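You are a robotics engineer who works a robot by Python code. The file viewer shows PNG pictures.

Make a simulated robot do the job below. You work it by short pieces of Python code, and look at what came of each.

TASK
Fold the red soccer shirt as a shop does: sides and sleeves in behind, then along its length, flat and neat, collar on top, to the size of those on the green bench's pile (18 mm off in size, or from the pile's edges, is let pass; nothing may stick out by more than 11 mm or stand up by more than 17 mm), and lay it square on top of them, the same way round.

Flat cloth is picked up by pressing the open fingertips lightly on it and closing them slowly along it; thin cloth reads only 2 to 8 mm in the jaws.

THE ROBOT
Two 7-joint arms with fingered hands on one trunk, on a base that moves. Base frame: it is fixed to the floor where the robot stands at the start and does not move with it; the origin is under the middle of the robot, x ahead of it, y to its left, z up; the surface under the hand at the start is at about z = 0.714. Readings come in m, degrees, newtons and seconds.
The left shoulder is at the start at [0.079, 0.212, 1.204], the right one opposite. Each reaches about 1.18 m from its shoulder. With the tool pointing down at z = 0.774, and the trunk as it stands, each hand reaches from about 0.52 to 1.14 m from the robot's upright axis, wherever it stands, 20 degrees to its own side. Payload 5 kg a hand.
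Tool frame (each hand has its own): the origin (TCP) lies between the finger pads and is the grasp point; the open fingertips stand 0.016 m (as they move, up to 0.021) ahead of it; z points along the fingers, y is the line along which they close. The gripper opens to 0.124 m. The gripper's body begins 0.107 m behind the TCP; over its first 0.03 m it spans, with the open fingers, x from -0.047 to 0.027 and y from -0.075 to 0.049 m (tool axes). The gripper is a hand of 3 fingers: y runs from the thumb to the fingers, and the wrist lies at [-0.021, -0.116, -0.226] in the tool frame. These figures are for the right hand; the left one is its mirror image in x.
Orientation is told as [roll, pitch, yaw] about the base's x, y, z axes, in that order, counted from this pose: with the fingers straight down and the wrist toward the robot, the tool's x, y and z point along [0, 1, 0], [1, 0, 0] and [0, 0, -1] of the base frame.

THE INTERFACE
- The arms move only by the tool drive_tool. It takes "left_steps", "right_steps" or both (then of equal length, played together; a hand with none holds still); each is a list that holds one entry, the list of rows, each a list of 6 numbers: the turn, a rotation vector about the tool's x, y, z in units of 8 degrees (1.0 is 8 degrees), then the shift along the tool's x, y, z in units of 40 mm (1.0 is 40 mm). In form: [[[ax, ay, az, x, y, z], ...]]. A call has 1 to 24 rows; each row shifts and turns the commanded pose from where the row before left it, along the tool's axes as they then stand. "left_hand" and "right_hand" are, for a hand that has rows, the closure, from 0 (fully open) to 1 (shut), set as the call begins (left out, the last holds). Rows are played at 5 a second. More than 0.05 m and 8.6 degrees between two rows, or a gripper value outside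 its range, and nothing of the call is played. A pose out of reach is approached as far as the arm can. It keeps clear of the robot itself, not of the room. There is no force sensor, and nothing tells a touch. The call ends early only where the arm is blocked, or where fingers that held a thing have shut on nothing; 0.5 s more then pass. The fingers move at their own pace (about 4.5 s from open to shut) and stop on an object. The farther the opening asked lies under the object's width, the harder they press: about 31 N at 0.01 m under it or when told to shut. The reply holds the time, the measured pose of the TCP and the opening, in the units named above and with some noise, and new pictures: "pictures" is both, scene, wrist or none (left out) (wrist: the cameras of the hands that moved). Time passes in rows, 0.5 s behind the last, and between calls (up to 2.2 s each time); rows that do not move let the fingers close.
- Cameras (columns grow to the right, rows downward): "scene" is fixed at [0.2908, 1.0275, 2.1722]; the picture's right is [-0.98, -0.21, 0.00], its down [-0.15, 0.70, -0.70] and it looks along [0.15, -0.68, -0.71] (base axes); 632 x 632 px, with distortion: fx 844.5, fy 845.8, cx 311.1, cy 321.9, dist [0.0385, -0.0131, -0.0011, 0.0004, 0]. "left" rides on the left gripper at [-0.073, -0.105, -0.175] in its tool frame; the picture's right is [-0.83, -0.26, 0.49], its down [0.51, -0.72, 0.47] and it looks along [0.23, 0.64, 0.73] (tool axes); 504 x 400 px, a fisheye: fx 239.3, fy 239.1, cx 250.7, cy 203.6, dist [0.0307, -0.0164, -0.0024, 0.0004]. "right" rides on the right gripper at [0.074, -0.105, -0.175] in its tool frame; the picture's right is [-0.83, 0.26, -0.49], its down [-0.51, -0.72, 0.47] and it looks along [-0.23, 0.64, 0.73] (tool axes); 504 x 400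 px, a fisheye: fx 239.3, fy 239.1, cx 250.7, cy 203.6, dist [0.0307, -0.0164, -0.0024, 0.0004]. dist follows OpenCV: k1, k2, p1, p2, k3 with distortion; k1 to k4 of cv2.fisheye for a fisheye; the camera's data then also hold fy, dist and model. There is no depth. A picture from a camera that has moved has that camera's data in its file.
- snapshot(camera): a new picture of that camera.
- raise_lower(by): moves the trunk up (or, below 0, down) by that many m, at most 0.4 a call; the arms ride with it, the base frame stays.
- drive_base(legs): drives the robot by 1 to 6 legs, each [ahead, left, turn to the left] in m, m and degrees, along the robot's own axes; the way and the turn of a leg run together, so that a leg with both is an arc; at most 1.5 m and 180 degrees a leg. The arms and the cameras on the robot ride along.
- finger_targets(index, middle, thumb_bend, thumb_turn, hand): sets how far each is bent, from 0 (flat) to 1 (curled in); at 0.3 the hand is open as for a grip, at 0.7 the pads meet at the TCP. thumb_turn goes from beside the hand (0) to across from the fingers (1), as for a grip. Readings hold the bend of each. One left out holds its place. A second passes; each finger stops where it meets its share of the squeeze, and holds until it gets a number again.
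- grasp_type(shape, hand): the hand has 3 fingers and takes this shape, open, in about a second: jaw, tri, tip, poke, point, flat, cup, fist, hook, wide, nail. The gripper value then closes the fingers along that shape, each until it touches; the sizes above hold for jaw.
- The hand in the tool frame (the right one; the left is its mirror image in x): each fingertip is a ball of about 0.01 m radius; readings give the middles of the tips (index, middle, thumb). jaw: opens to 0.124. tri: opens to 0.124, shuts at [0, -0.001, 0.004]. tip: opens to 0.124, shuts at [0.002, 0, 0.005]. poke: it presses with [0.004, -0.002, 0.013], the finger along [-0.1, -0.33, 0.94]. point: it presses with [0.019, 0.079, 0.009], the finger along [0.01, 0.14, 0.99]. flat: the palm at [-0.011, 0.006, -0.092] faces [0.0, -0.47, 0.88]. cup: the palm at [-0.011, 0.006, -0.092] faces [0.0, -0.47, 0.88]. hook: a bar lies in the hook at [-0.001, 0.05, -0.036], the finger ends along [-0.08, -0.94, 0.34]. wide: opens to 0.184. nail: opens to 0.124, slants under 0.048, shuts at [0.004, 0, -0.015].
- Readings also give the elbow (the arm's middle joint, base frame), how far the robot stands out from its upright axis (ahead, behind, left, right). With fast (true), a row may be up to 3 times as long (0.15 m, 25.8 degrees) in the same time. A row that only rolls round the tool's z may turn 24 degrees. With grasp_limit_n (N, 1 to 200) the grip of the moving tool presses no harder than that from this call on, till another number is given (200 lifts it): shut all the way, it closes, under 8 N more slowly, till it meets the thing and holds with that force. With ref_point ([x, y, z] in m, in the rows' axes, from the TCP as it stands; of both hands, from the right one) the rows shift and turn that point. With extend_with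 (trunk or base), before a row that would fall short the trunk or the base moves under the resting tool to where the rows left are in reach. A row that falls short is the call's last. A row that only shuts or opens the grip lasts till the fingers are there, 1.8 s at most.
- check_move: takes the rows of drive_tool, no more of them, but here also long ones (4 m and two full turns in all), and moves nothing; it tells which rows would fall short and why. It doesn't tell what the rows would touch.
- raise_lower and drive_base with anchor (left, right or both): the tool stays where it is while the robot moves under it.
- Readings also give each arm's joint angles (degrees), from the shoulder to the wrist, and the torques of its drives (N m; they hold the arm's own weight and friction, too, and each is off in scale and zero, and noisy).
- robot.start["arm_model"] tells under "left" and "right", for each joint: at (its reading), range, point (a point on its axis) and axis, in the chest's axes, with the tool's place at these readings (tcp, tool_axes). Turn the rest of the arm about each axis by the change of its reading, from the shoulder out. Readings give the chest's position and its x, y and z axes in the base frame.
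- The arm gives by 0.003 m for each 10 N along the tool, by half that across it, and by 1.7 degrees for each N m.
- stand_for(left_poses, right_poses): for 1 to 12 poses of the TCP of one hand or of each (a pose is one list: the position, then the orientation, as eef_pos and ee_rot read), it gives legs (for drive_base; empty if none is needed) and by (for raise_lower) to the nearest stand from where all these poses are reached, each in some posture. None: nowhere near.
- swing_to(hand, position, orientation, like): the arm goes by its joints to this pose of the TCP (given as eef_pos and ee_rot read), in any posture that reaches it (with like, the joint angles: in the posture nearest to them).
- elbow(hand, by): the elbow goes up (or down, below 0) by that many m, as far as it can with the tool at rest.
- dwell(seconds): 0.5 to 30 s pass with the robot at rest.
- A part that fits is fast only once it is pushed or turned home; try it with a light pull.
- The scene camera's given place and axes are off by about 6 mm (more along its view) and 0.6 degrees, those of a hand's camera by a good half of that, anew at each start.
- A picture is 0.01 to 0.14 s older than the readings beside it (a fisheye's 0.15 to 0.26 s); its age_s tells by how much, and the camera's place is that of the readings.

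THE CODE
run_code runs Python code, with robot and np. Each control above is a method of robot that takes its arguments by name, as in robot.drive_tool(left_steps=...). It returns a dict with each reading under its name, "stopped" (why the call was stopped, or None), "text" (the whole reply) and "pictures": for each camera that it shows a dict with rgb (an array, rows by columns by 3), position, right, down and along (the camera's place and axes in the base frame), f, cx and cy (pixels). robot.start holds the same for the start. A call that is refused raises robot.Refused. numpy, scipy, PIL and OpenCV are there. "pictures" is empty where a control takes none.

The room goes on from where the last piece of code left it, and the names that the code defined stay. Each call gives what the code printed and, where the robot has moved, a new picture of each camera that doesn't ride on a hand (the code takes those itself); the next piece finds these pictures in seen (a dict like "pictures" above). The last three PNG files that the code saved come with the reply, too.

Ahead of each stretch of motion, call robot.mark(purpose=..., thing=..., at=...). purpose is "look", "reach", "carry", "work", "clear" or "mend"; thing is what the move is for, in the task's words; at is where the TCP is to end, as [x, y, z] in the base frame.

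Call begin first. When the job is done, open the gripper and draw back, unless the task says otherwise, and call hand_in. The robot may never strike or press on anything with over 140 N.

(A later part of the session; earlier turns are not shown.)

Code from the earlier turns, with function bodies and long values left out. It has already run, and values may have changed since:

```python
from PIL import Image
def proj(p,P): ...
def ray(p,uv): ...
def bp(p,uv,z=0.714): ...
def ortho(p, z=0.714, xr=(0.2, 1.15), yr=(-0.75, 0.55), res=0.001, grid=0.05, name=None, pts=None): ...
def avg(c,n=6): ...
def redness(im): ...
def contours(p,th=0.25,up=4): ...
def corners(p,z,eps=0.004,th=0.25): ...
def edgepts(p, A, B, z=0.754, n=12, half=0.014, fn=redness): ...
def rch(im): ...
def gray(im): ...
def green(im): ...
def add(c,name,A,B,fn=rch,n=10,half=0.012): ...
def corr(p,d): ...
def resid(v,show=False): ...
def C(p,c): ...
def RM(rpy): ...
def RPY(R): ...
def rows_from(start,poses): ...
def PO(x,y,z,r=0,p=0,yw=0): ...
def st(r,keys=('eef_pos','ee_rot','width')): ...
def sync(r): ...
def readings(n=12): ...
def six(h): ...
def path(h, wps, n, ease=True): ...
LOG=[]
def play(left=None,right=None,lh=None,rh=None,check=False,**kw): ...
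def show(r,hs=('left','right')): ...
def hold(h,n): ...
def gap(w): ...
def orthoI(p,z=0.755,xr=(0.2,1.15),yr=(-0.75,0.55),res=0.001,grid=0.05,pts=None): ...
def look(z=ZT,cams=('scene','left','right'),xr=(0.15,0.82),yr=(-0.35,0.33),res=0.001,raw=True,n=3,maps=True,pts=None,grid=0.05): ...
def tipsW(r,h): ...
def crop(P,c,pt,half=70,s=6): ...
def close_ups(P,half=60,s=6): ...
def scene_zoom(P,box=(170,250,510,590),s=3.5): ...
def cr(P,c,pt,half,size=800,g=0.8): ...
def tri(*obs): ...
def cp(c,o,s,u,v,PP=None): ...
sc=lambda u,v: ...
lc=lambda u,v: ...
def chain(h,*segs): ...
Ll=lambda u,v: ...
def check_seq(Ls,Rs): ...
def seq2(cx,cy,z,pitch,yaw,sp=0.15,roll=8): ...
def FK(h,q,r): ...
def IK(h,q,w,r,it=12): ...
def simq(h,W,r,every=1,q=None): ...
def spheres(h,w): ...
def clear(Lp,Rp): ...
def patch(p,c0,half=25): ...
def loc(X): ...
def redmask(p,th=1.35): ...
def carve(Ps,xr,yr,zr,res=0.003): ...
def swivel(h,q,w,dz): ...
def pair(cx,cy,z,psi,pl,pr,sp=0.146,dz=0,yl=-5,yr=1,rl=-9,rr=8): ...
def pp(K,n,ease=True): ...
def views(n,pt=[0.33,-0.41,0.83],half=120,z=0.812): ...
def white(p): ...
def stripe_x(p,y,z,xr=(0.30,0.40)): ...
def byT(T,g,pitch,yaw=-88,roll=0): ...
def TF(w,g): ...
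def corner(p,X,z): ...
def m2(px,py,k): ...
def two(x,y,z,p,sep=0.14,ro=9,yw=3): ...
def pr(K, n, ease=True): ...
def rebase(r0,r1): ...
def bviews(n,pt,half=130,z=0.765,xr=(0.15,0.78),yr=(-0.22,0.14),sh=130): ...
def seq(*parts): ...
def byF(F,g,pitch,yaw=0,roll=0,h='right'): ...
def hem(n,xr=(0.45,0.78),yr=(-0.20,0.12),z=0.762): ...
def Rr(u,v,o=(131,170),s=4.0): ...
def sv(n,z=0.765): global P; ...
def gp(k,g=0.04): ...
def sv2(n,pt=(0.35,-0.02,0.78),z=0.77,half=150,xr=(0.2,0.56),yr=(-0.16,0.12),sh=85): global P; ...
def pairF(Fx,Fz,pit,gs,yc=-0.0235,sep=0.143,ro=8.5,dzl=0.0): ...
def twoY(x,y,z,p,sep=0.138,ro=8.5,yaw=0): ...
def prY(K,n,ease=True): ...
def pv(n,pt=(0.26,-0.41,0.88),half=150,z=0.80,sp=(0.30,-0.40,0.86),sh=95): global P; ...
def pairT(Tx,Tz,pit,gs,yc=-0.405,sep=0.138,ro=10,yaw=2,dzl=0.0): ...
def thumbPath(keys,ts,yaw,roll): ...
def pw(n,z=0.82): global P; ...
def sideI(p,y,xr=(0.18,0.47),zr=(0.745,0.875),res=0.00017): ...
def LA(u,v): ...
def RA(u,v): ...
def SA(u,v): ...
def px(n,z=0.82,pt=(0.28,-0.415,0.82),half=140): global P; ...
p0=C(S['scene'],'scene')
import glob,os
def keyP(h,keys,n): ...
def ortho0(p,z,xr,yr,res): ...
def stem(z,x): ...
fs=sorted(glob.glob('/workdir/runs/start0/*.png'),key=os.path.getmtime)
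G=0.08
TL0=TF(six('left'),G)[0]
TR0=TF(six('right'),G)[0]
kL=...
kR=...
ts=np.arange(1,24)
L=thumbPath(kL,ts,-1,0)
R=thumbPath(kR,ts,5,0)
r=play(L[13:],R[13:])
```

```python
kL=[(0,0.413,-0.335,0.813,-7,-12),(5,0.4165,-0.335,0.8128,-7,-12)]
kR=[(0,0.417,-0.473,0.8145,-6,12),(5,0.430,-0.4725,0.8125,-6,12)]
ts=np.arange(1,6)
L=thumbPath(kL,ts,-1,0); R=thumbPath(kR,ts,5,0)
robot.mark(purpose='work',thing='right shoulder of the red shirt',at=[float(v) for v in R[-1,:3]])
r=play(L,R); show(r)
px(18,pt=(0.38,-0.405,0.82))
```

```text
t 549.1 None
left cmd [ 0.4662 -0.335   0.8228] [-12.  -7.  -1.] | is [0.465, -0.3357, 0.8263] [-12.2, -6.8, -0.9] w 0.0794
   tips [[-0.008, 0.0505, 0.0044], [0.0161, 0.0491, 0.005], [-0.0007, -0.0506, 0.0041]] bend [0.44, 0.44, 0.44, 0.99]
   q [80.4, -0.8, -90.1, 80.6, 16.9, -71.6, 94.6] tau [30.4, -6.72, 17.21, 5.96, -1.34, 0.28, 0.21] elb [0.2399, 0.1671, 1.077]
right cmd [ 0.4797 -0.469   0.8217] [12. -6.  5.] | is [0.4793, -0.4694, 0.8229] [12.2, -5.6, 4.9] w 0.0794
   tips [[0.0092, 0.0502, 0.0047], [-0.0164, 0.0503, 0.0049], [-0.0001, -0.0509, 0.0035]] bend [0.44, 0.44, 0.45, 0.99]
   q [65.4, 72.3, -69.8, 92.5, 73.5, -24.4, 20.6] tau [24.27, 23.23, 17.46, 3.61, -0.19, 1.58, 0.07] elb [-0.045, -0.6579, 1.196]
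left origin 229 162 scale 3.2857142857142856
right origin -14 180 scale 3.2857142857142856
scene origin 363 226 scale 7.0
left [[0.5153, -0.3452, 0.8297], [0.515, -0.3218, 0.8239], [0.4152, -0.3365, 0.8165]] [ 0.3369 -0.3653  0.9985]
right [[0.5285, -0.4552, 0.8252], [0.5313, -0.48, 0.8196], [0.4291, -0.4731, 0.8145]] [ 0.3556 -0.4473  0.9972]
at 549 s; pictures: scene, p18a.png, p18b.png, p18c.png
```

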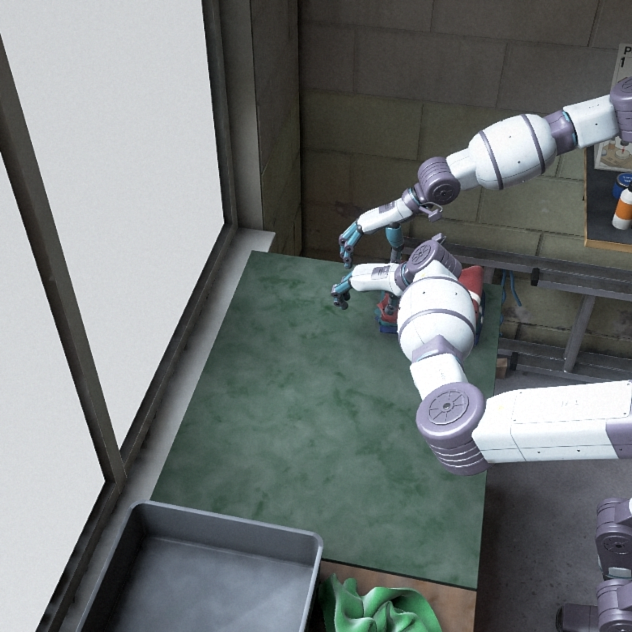

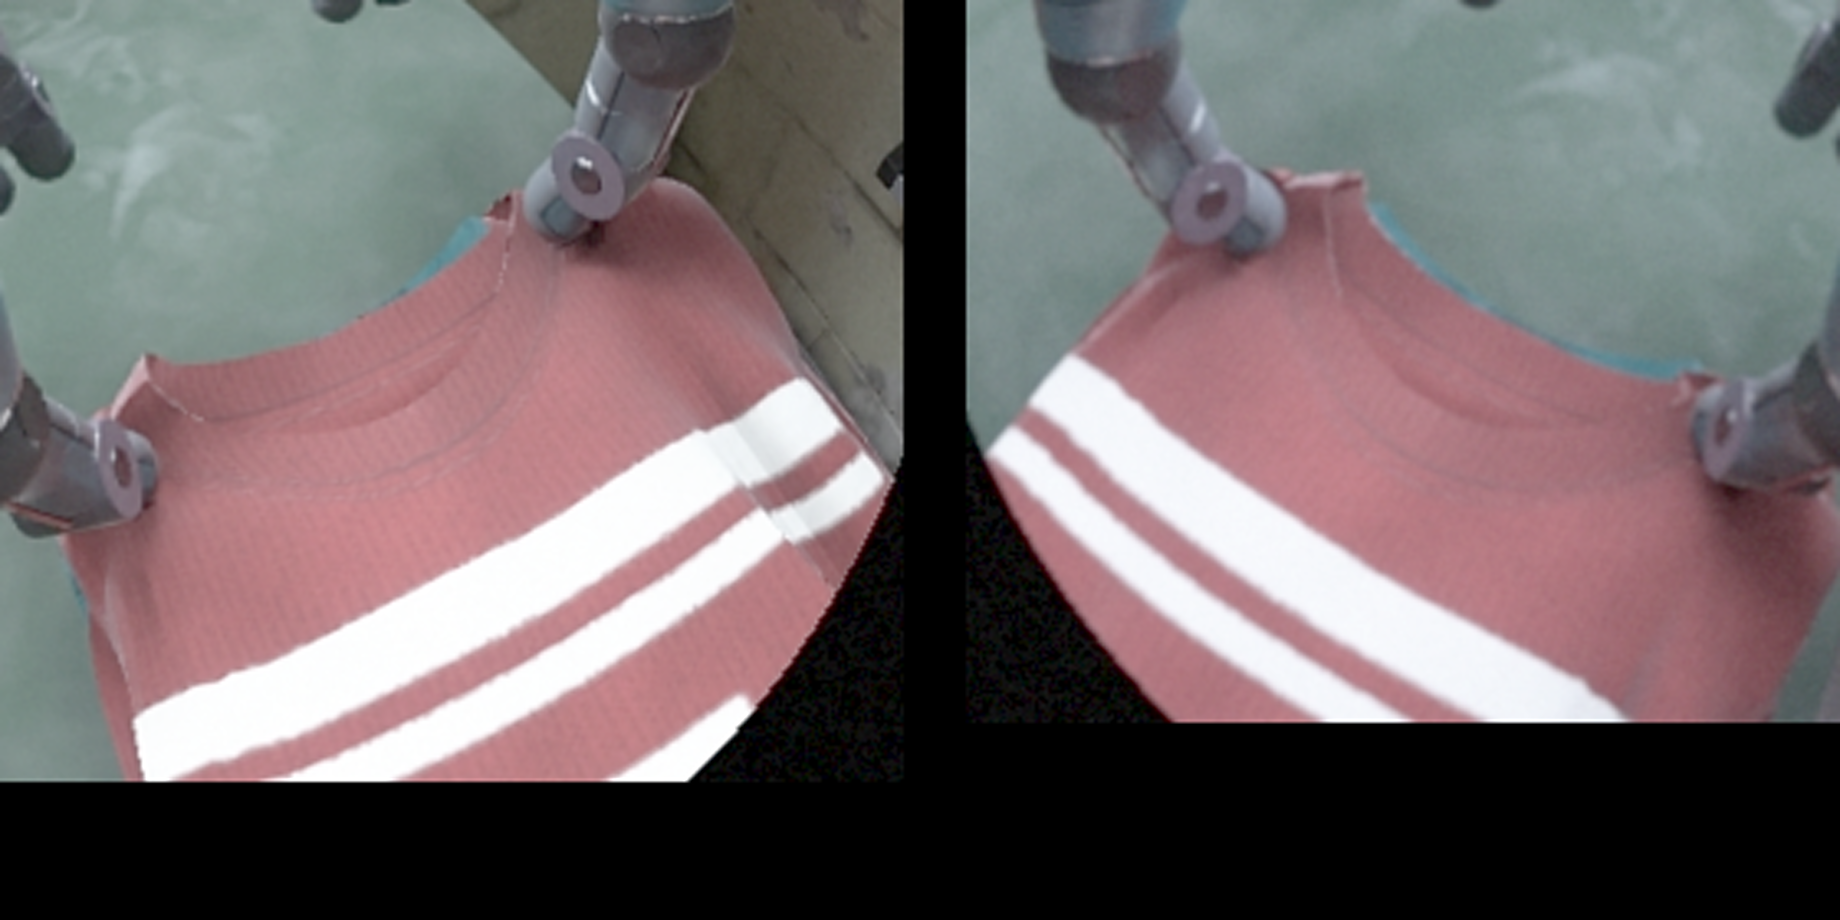

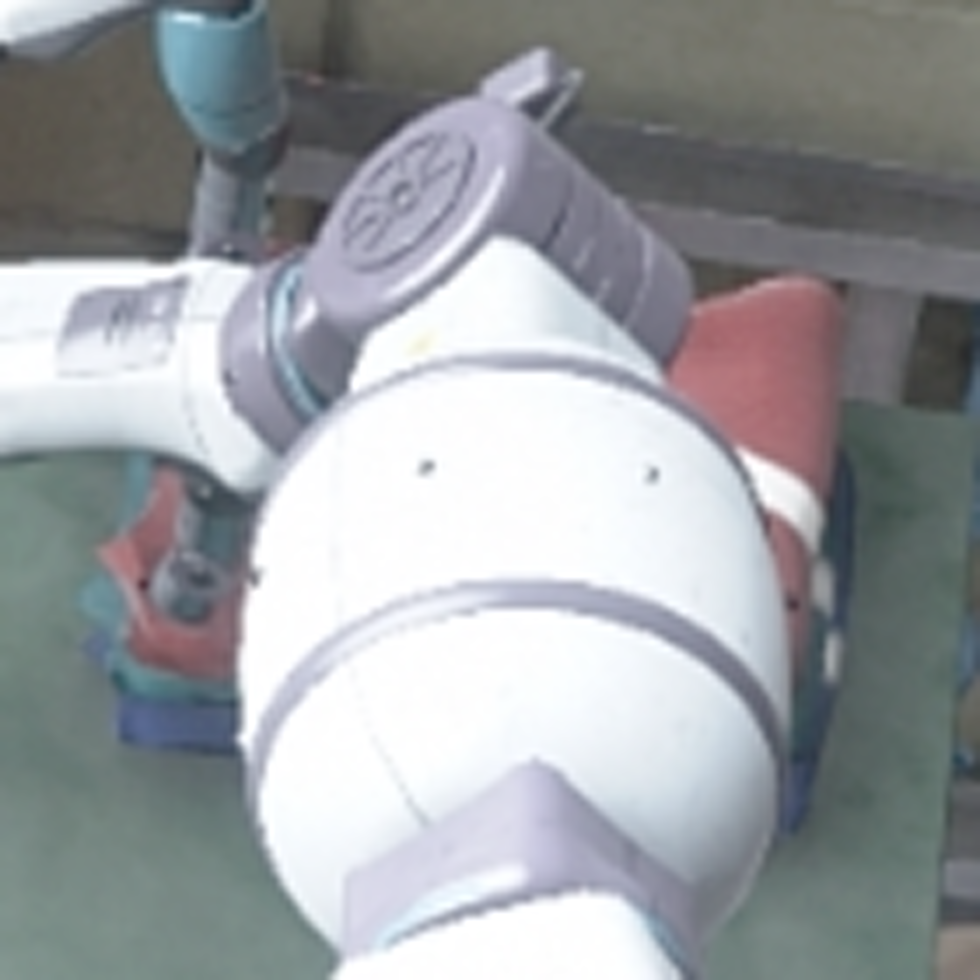

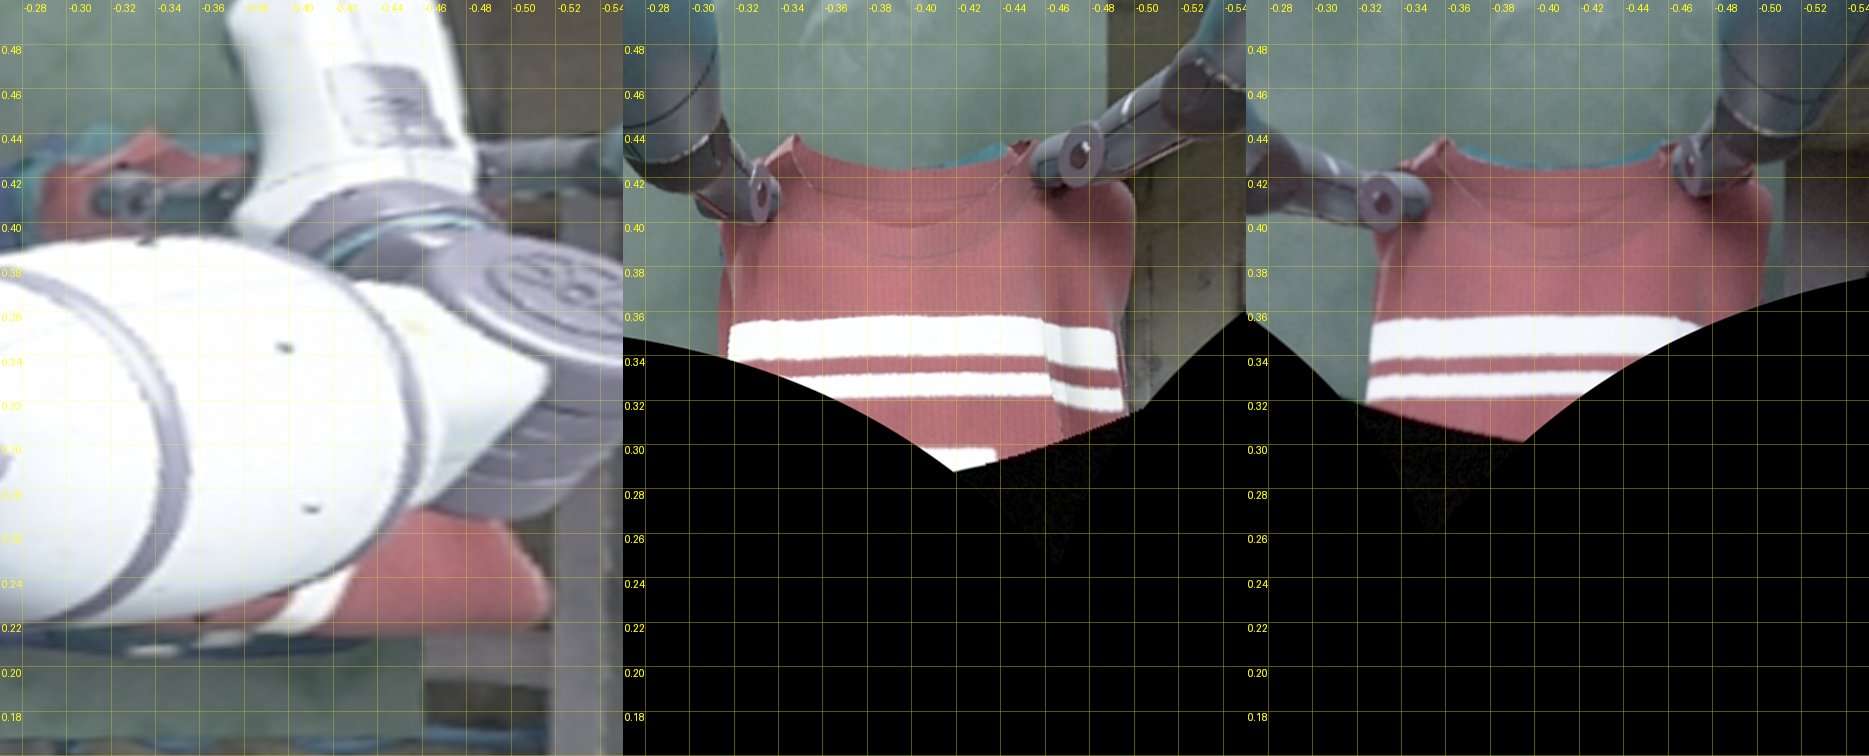

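```python
robot.mark(purpose='clear',thing='red shirt on the pile',at=[0.43,-0.17,0.85])
l0,r0=six('left'),six('right')
L=keyP('left',[[3,l0[0],l0[1],l0[2]+0.022,-12,-7,-1],[6,0.462,-0.315,0.875,-10,-9,-10],[11,0.445,-0.225,0.872,-4,-13,-42],[16,0.43,-0.17,0.845,0,-16,-62]],16)
R=keyP('right',[[3,r0[0],r0[1],r0[2]+0.022,12,-6,5],[7,0.472,-0.47,0.885,11,2,6],[16,0.435,-0.47,0.92,10,17,8]],16)
play(L,R,check=True); print(np.array(clear(L,R)))
r=play(L,R); show(r)
pw(19)
```

```text
left_steps max step 0.021 7.3
right_steps max step 0.012 2.7
['every row is in reach']
[0.033 0.033 0.033 0.038 0.054 0.074 0.101 0.123 0.138 0.153 0.166 0.176 0.186 0.196 0.205 0.213]
t 553.7 None
left cmd [ 0.43  -0.17   0.845] [  0. -16. -62.] | is [0.4301, -0.1707, 0.8482] [-0.1, -16.2, -61.7] w 0.079
   tips [[-0.008, 0.0505, 0.0044], [0.0161, 0.0491, 0.005], [-0.0007, -0.0506, 0.0041]] bend [0.44, 0.44, 0.45, 0.99]
   q [96.2, 26.2, -107.6, 99.9, 33.9, -22.2, 47.5] tau [31.81, 0.47, 20.06, 4.17, -0.3, 1.23, 0.35] elb [0.2553, 0.389, 1.197]
right cmd [ 0.435 -0.47   0.92 ] [10. 17.  8.] | is [0.4351, -0.4703, 0.9216] [10.0, 17.0, 7.6] w 0.0794
   tips [[0.0092, 0.0502, 0.0047], [-0.0164, 0.0503, 0.0049], [-0.0001, -0.0509, 0.0035]] bend [0.44, 0.44, 0.45, 0.99]
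   q [78.8, 72.5, -69.1, 94.8, 83.9, -60.4, 16.8] tau [27.34, 17.93, 18.67, 2.99, 0.19, 0.98, 0.03] elb [-0.0241, -0.6589, 1.2318]
left origin 256 20 scale 4.2727272727272725
right origin 15 176 scale 3.4814814814814814
scene origin 364 231 scale 8.0
scene [0.2911 1.0218 2.1654]
left [ 0.2967 -0.0702  0.9864]
right [ 0.3857 -0.4369  1.1275]
at 554 s; pictures: scene, p19a.png, p19b.png, p19c.png
```

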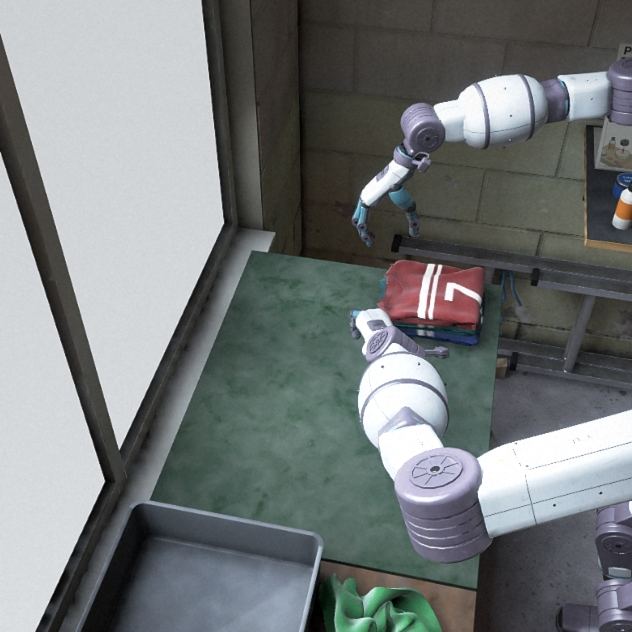

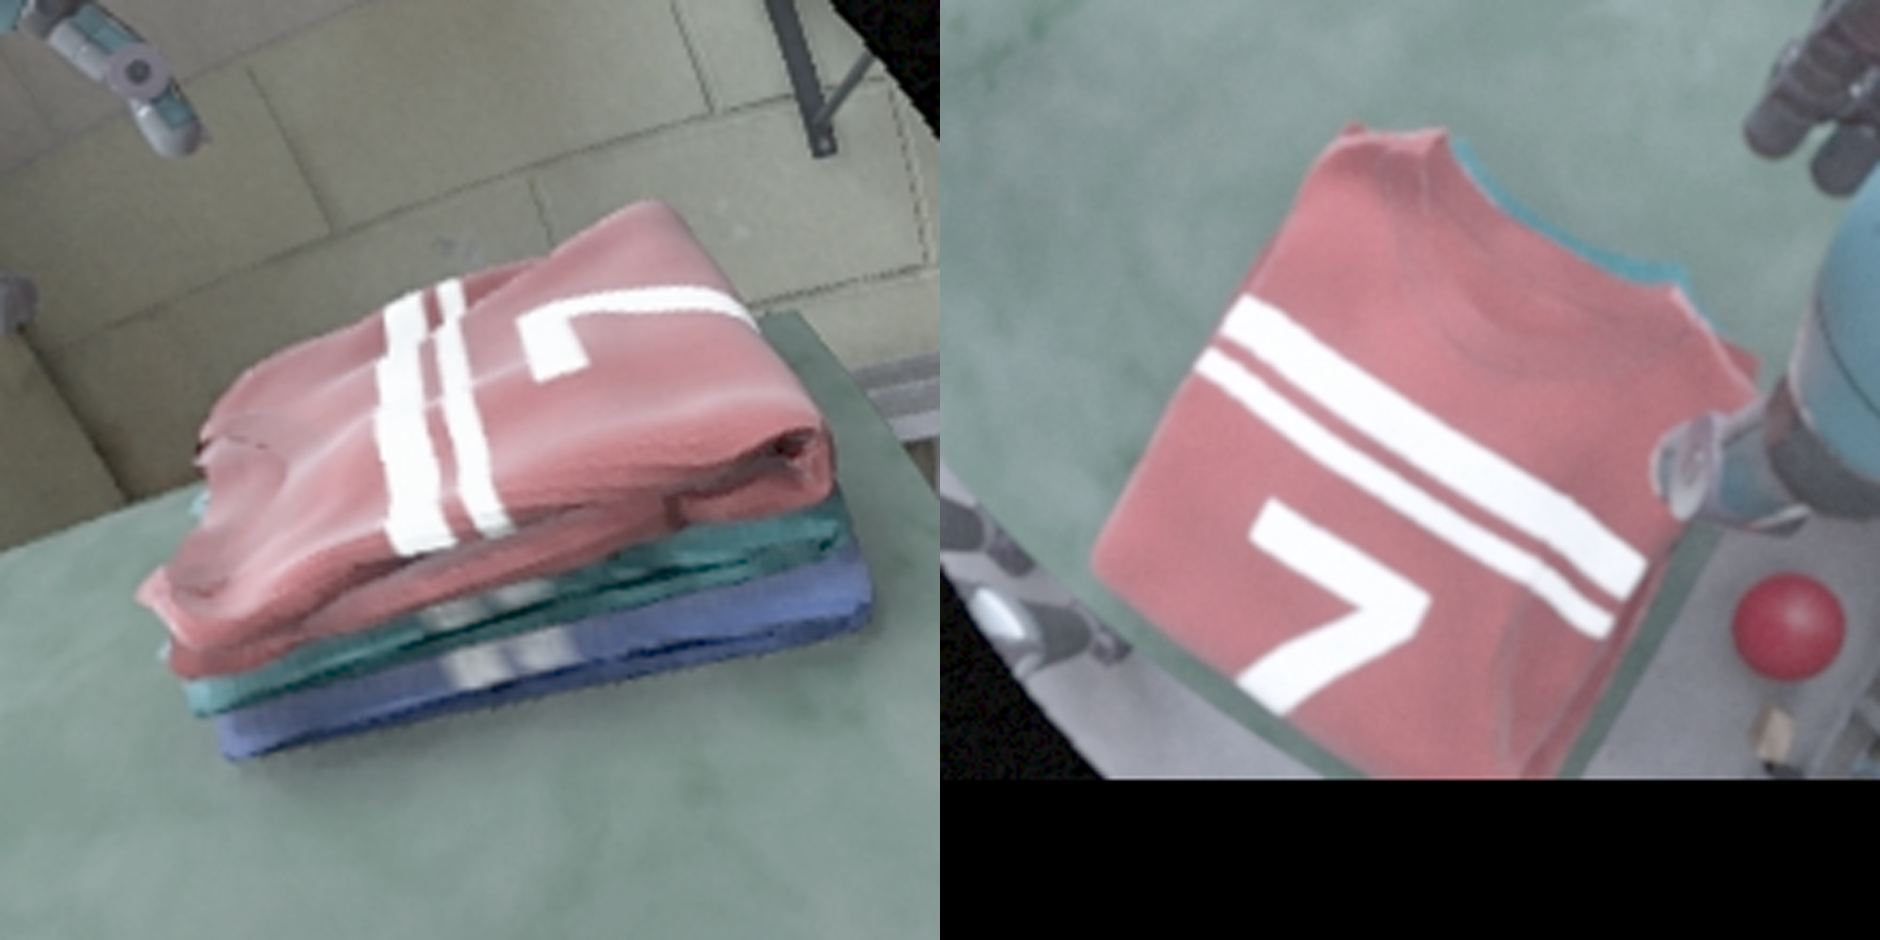

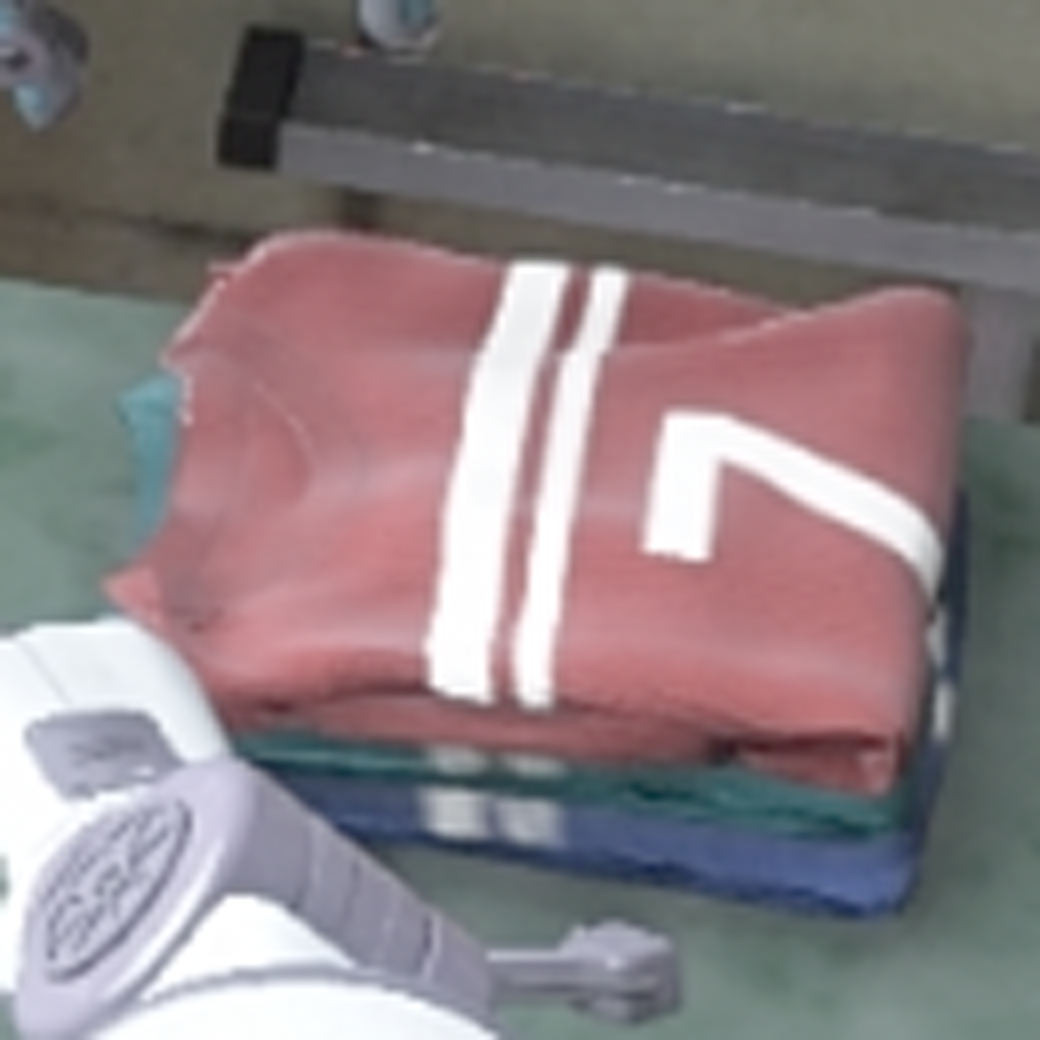

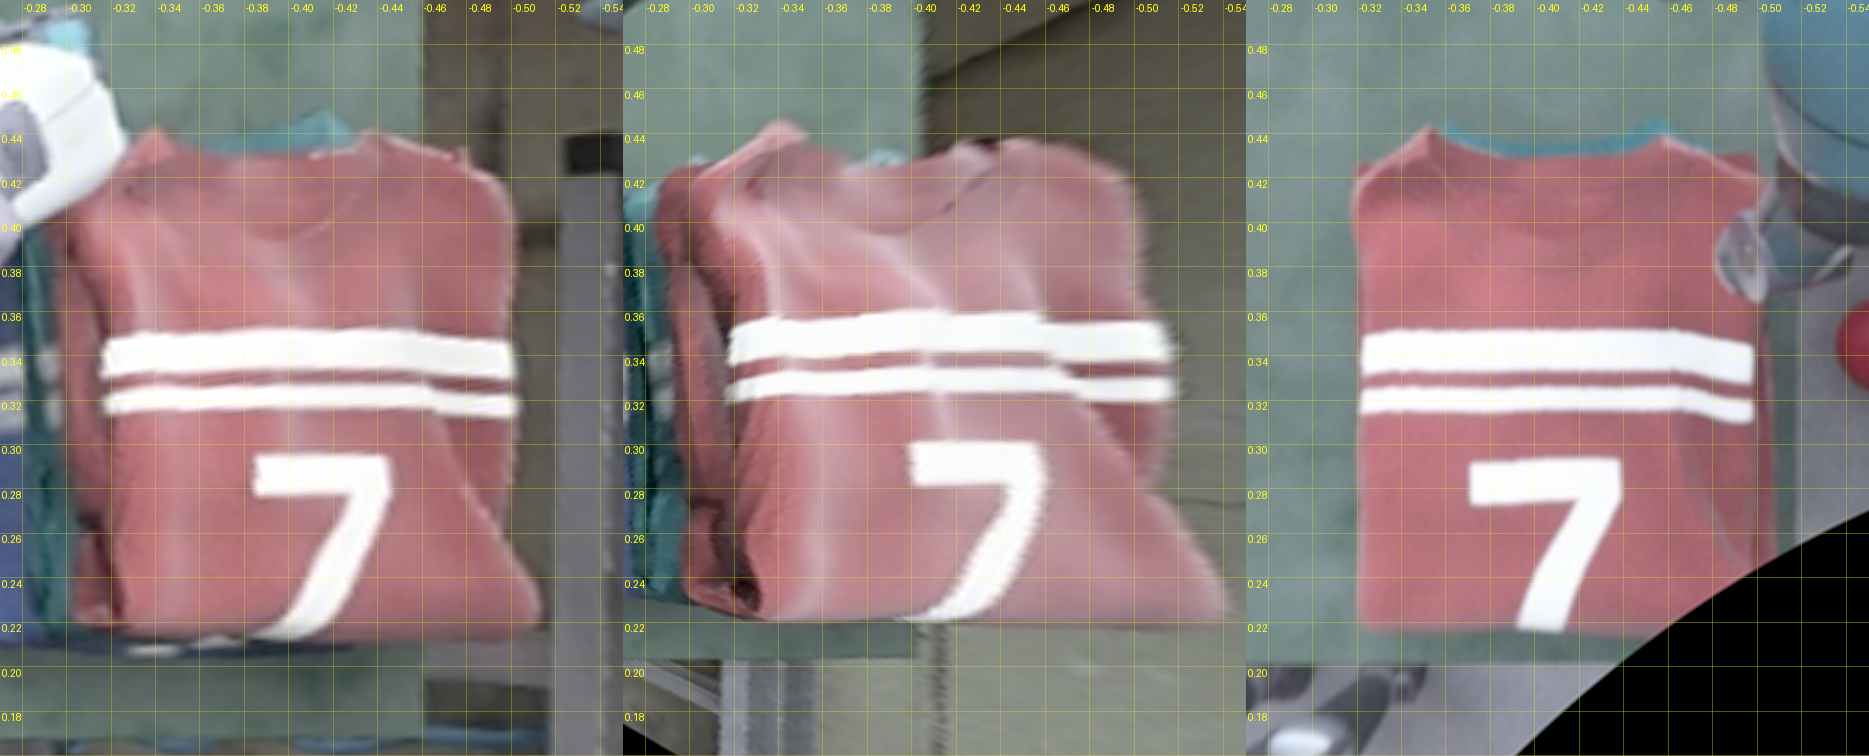

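```python
P=look(0.82,maps=False,raw=False,n=10)
Image.fromarray(np.vstack([sideI(P['left'],-0.315),sideI(P['scene'],-0.315)])).save('p20a.png')
def stemC(c,z,x,yr=(-0.47,-0.36)):
    im,xs,ys=ortho0(P[c],z,(x-0.0011,x+0.001),yr,0.0004)
    g=im[...,1].mean(0); lo,hi=np.percentile(g,15),g.max(); m=g>(lo+hi)/2
    return (ys[m].max()+ys[m].min())/2
zs=np.arange(0.80,0.86,0.001)
for x in [0.286,0.27,0.26,0.25,0.24,0.232,0.226,0.222]:
    o=[]
    for a in('scene','left'):
        d=[stemC(a,z,x+(0.005 if a=='left' else 0))-stemC('right',z,x) for z in zs]; i=np.argmin(np.abs(d)); o.append(round(zs[i],3))
    print(x,o,round(stemC('right',o[0],x),4))
Image.fromarray(np.hstack([cr(P,'left',[0.26,-0.44,0.83],55,940,0.55),cr(P,'right',[0.26,-0.46,0.83],70,940,0.55)])).save('p20b.png')
Image.fromarray((255*(np.hstack([orthoI(p0,0.797,(0.16,0.50),(-0.55,-0.27),0.00045,0.02),orthoI(P['scene'],0.825,(0.16,0.50),(-0.55,-0.27),0.00045,0.02),orthoI(P['right'],0.815,(0.16,0.50),(-0.55,-0.27),0.00045,0.02)])/255.)**0.65).astype(np.uint8)).save('p20c.png')
```

```text
0.286 [np.float64(0.829), np.float64(0.831)] -0.4056
0.27 [np.float64(0.828), np.float64(0.831)] -0.4246
0.26 [np.float64(0.829), np.float64(0.832)] -0.4186
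0.25 [np.float64(0.829), np.float64(0.832)] -0.413
0.24 [np.float64(0.829), np.float64(0.831)] -0.4088
0.232 [np.float64(0.828), np.float64(0.852)] -0.406
0.226 [np.float64(0.827), np.float64(0.829)] -0.4042
0.222 [np.float64(0.824), np.float64(0.827)] -0.4034
left origin 345 30 scale 8.545454545454545
right origin 89 309 scale 6.714285714285714
at 554 s; pictures: p20a.png, p20b.png, p20c.png
```

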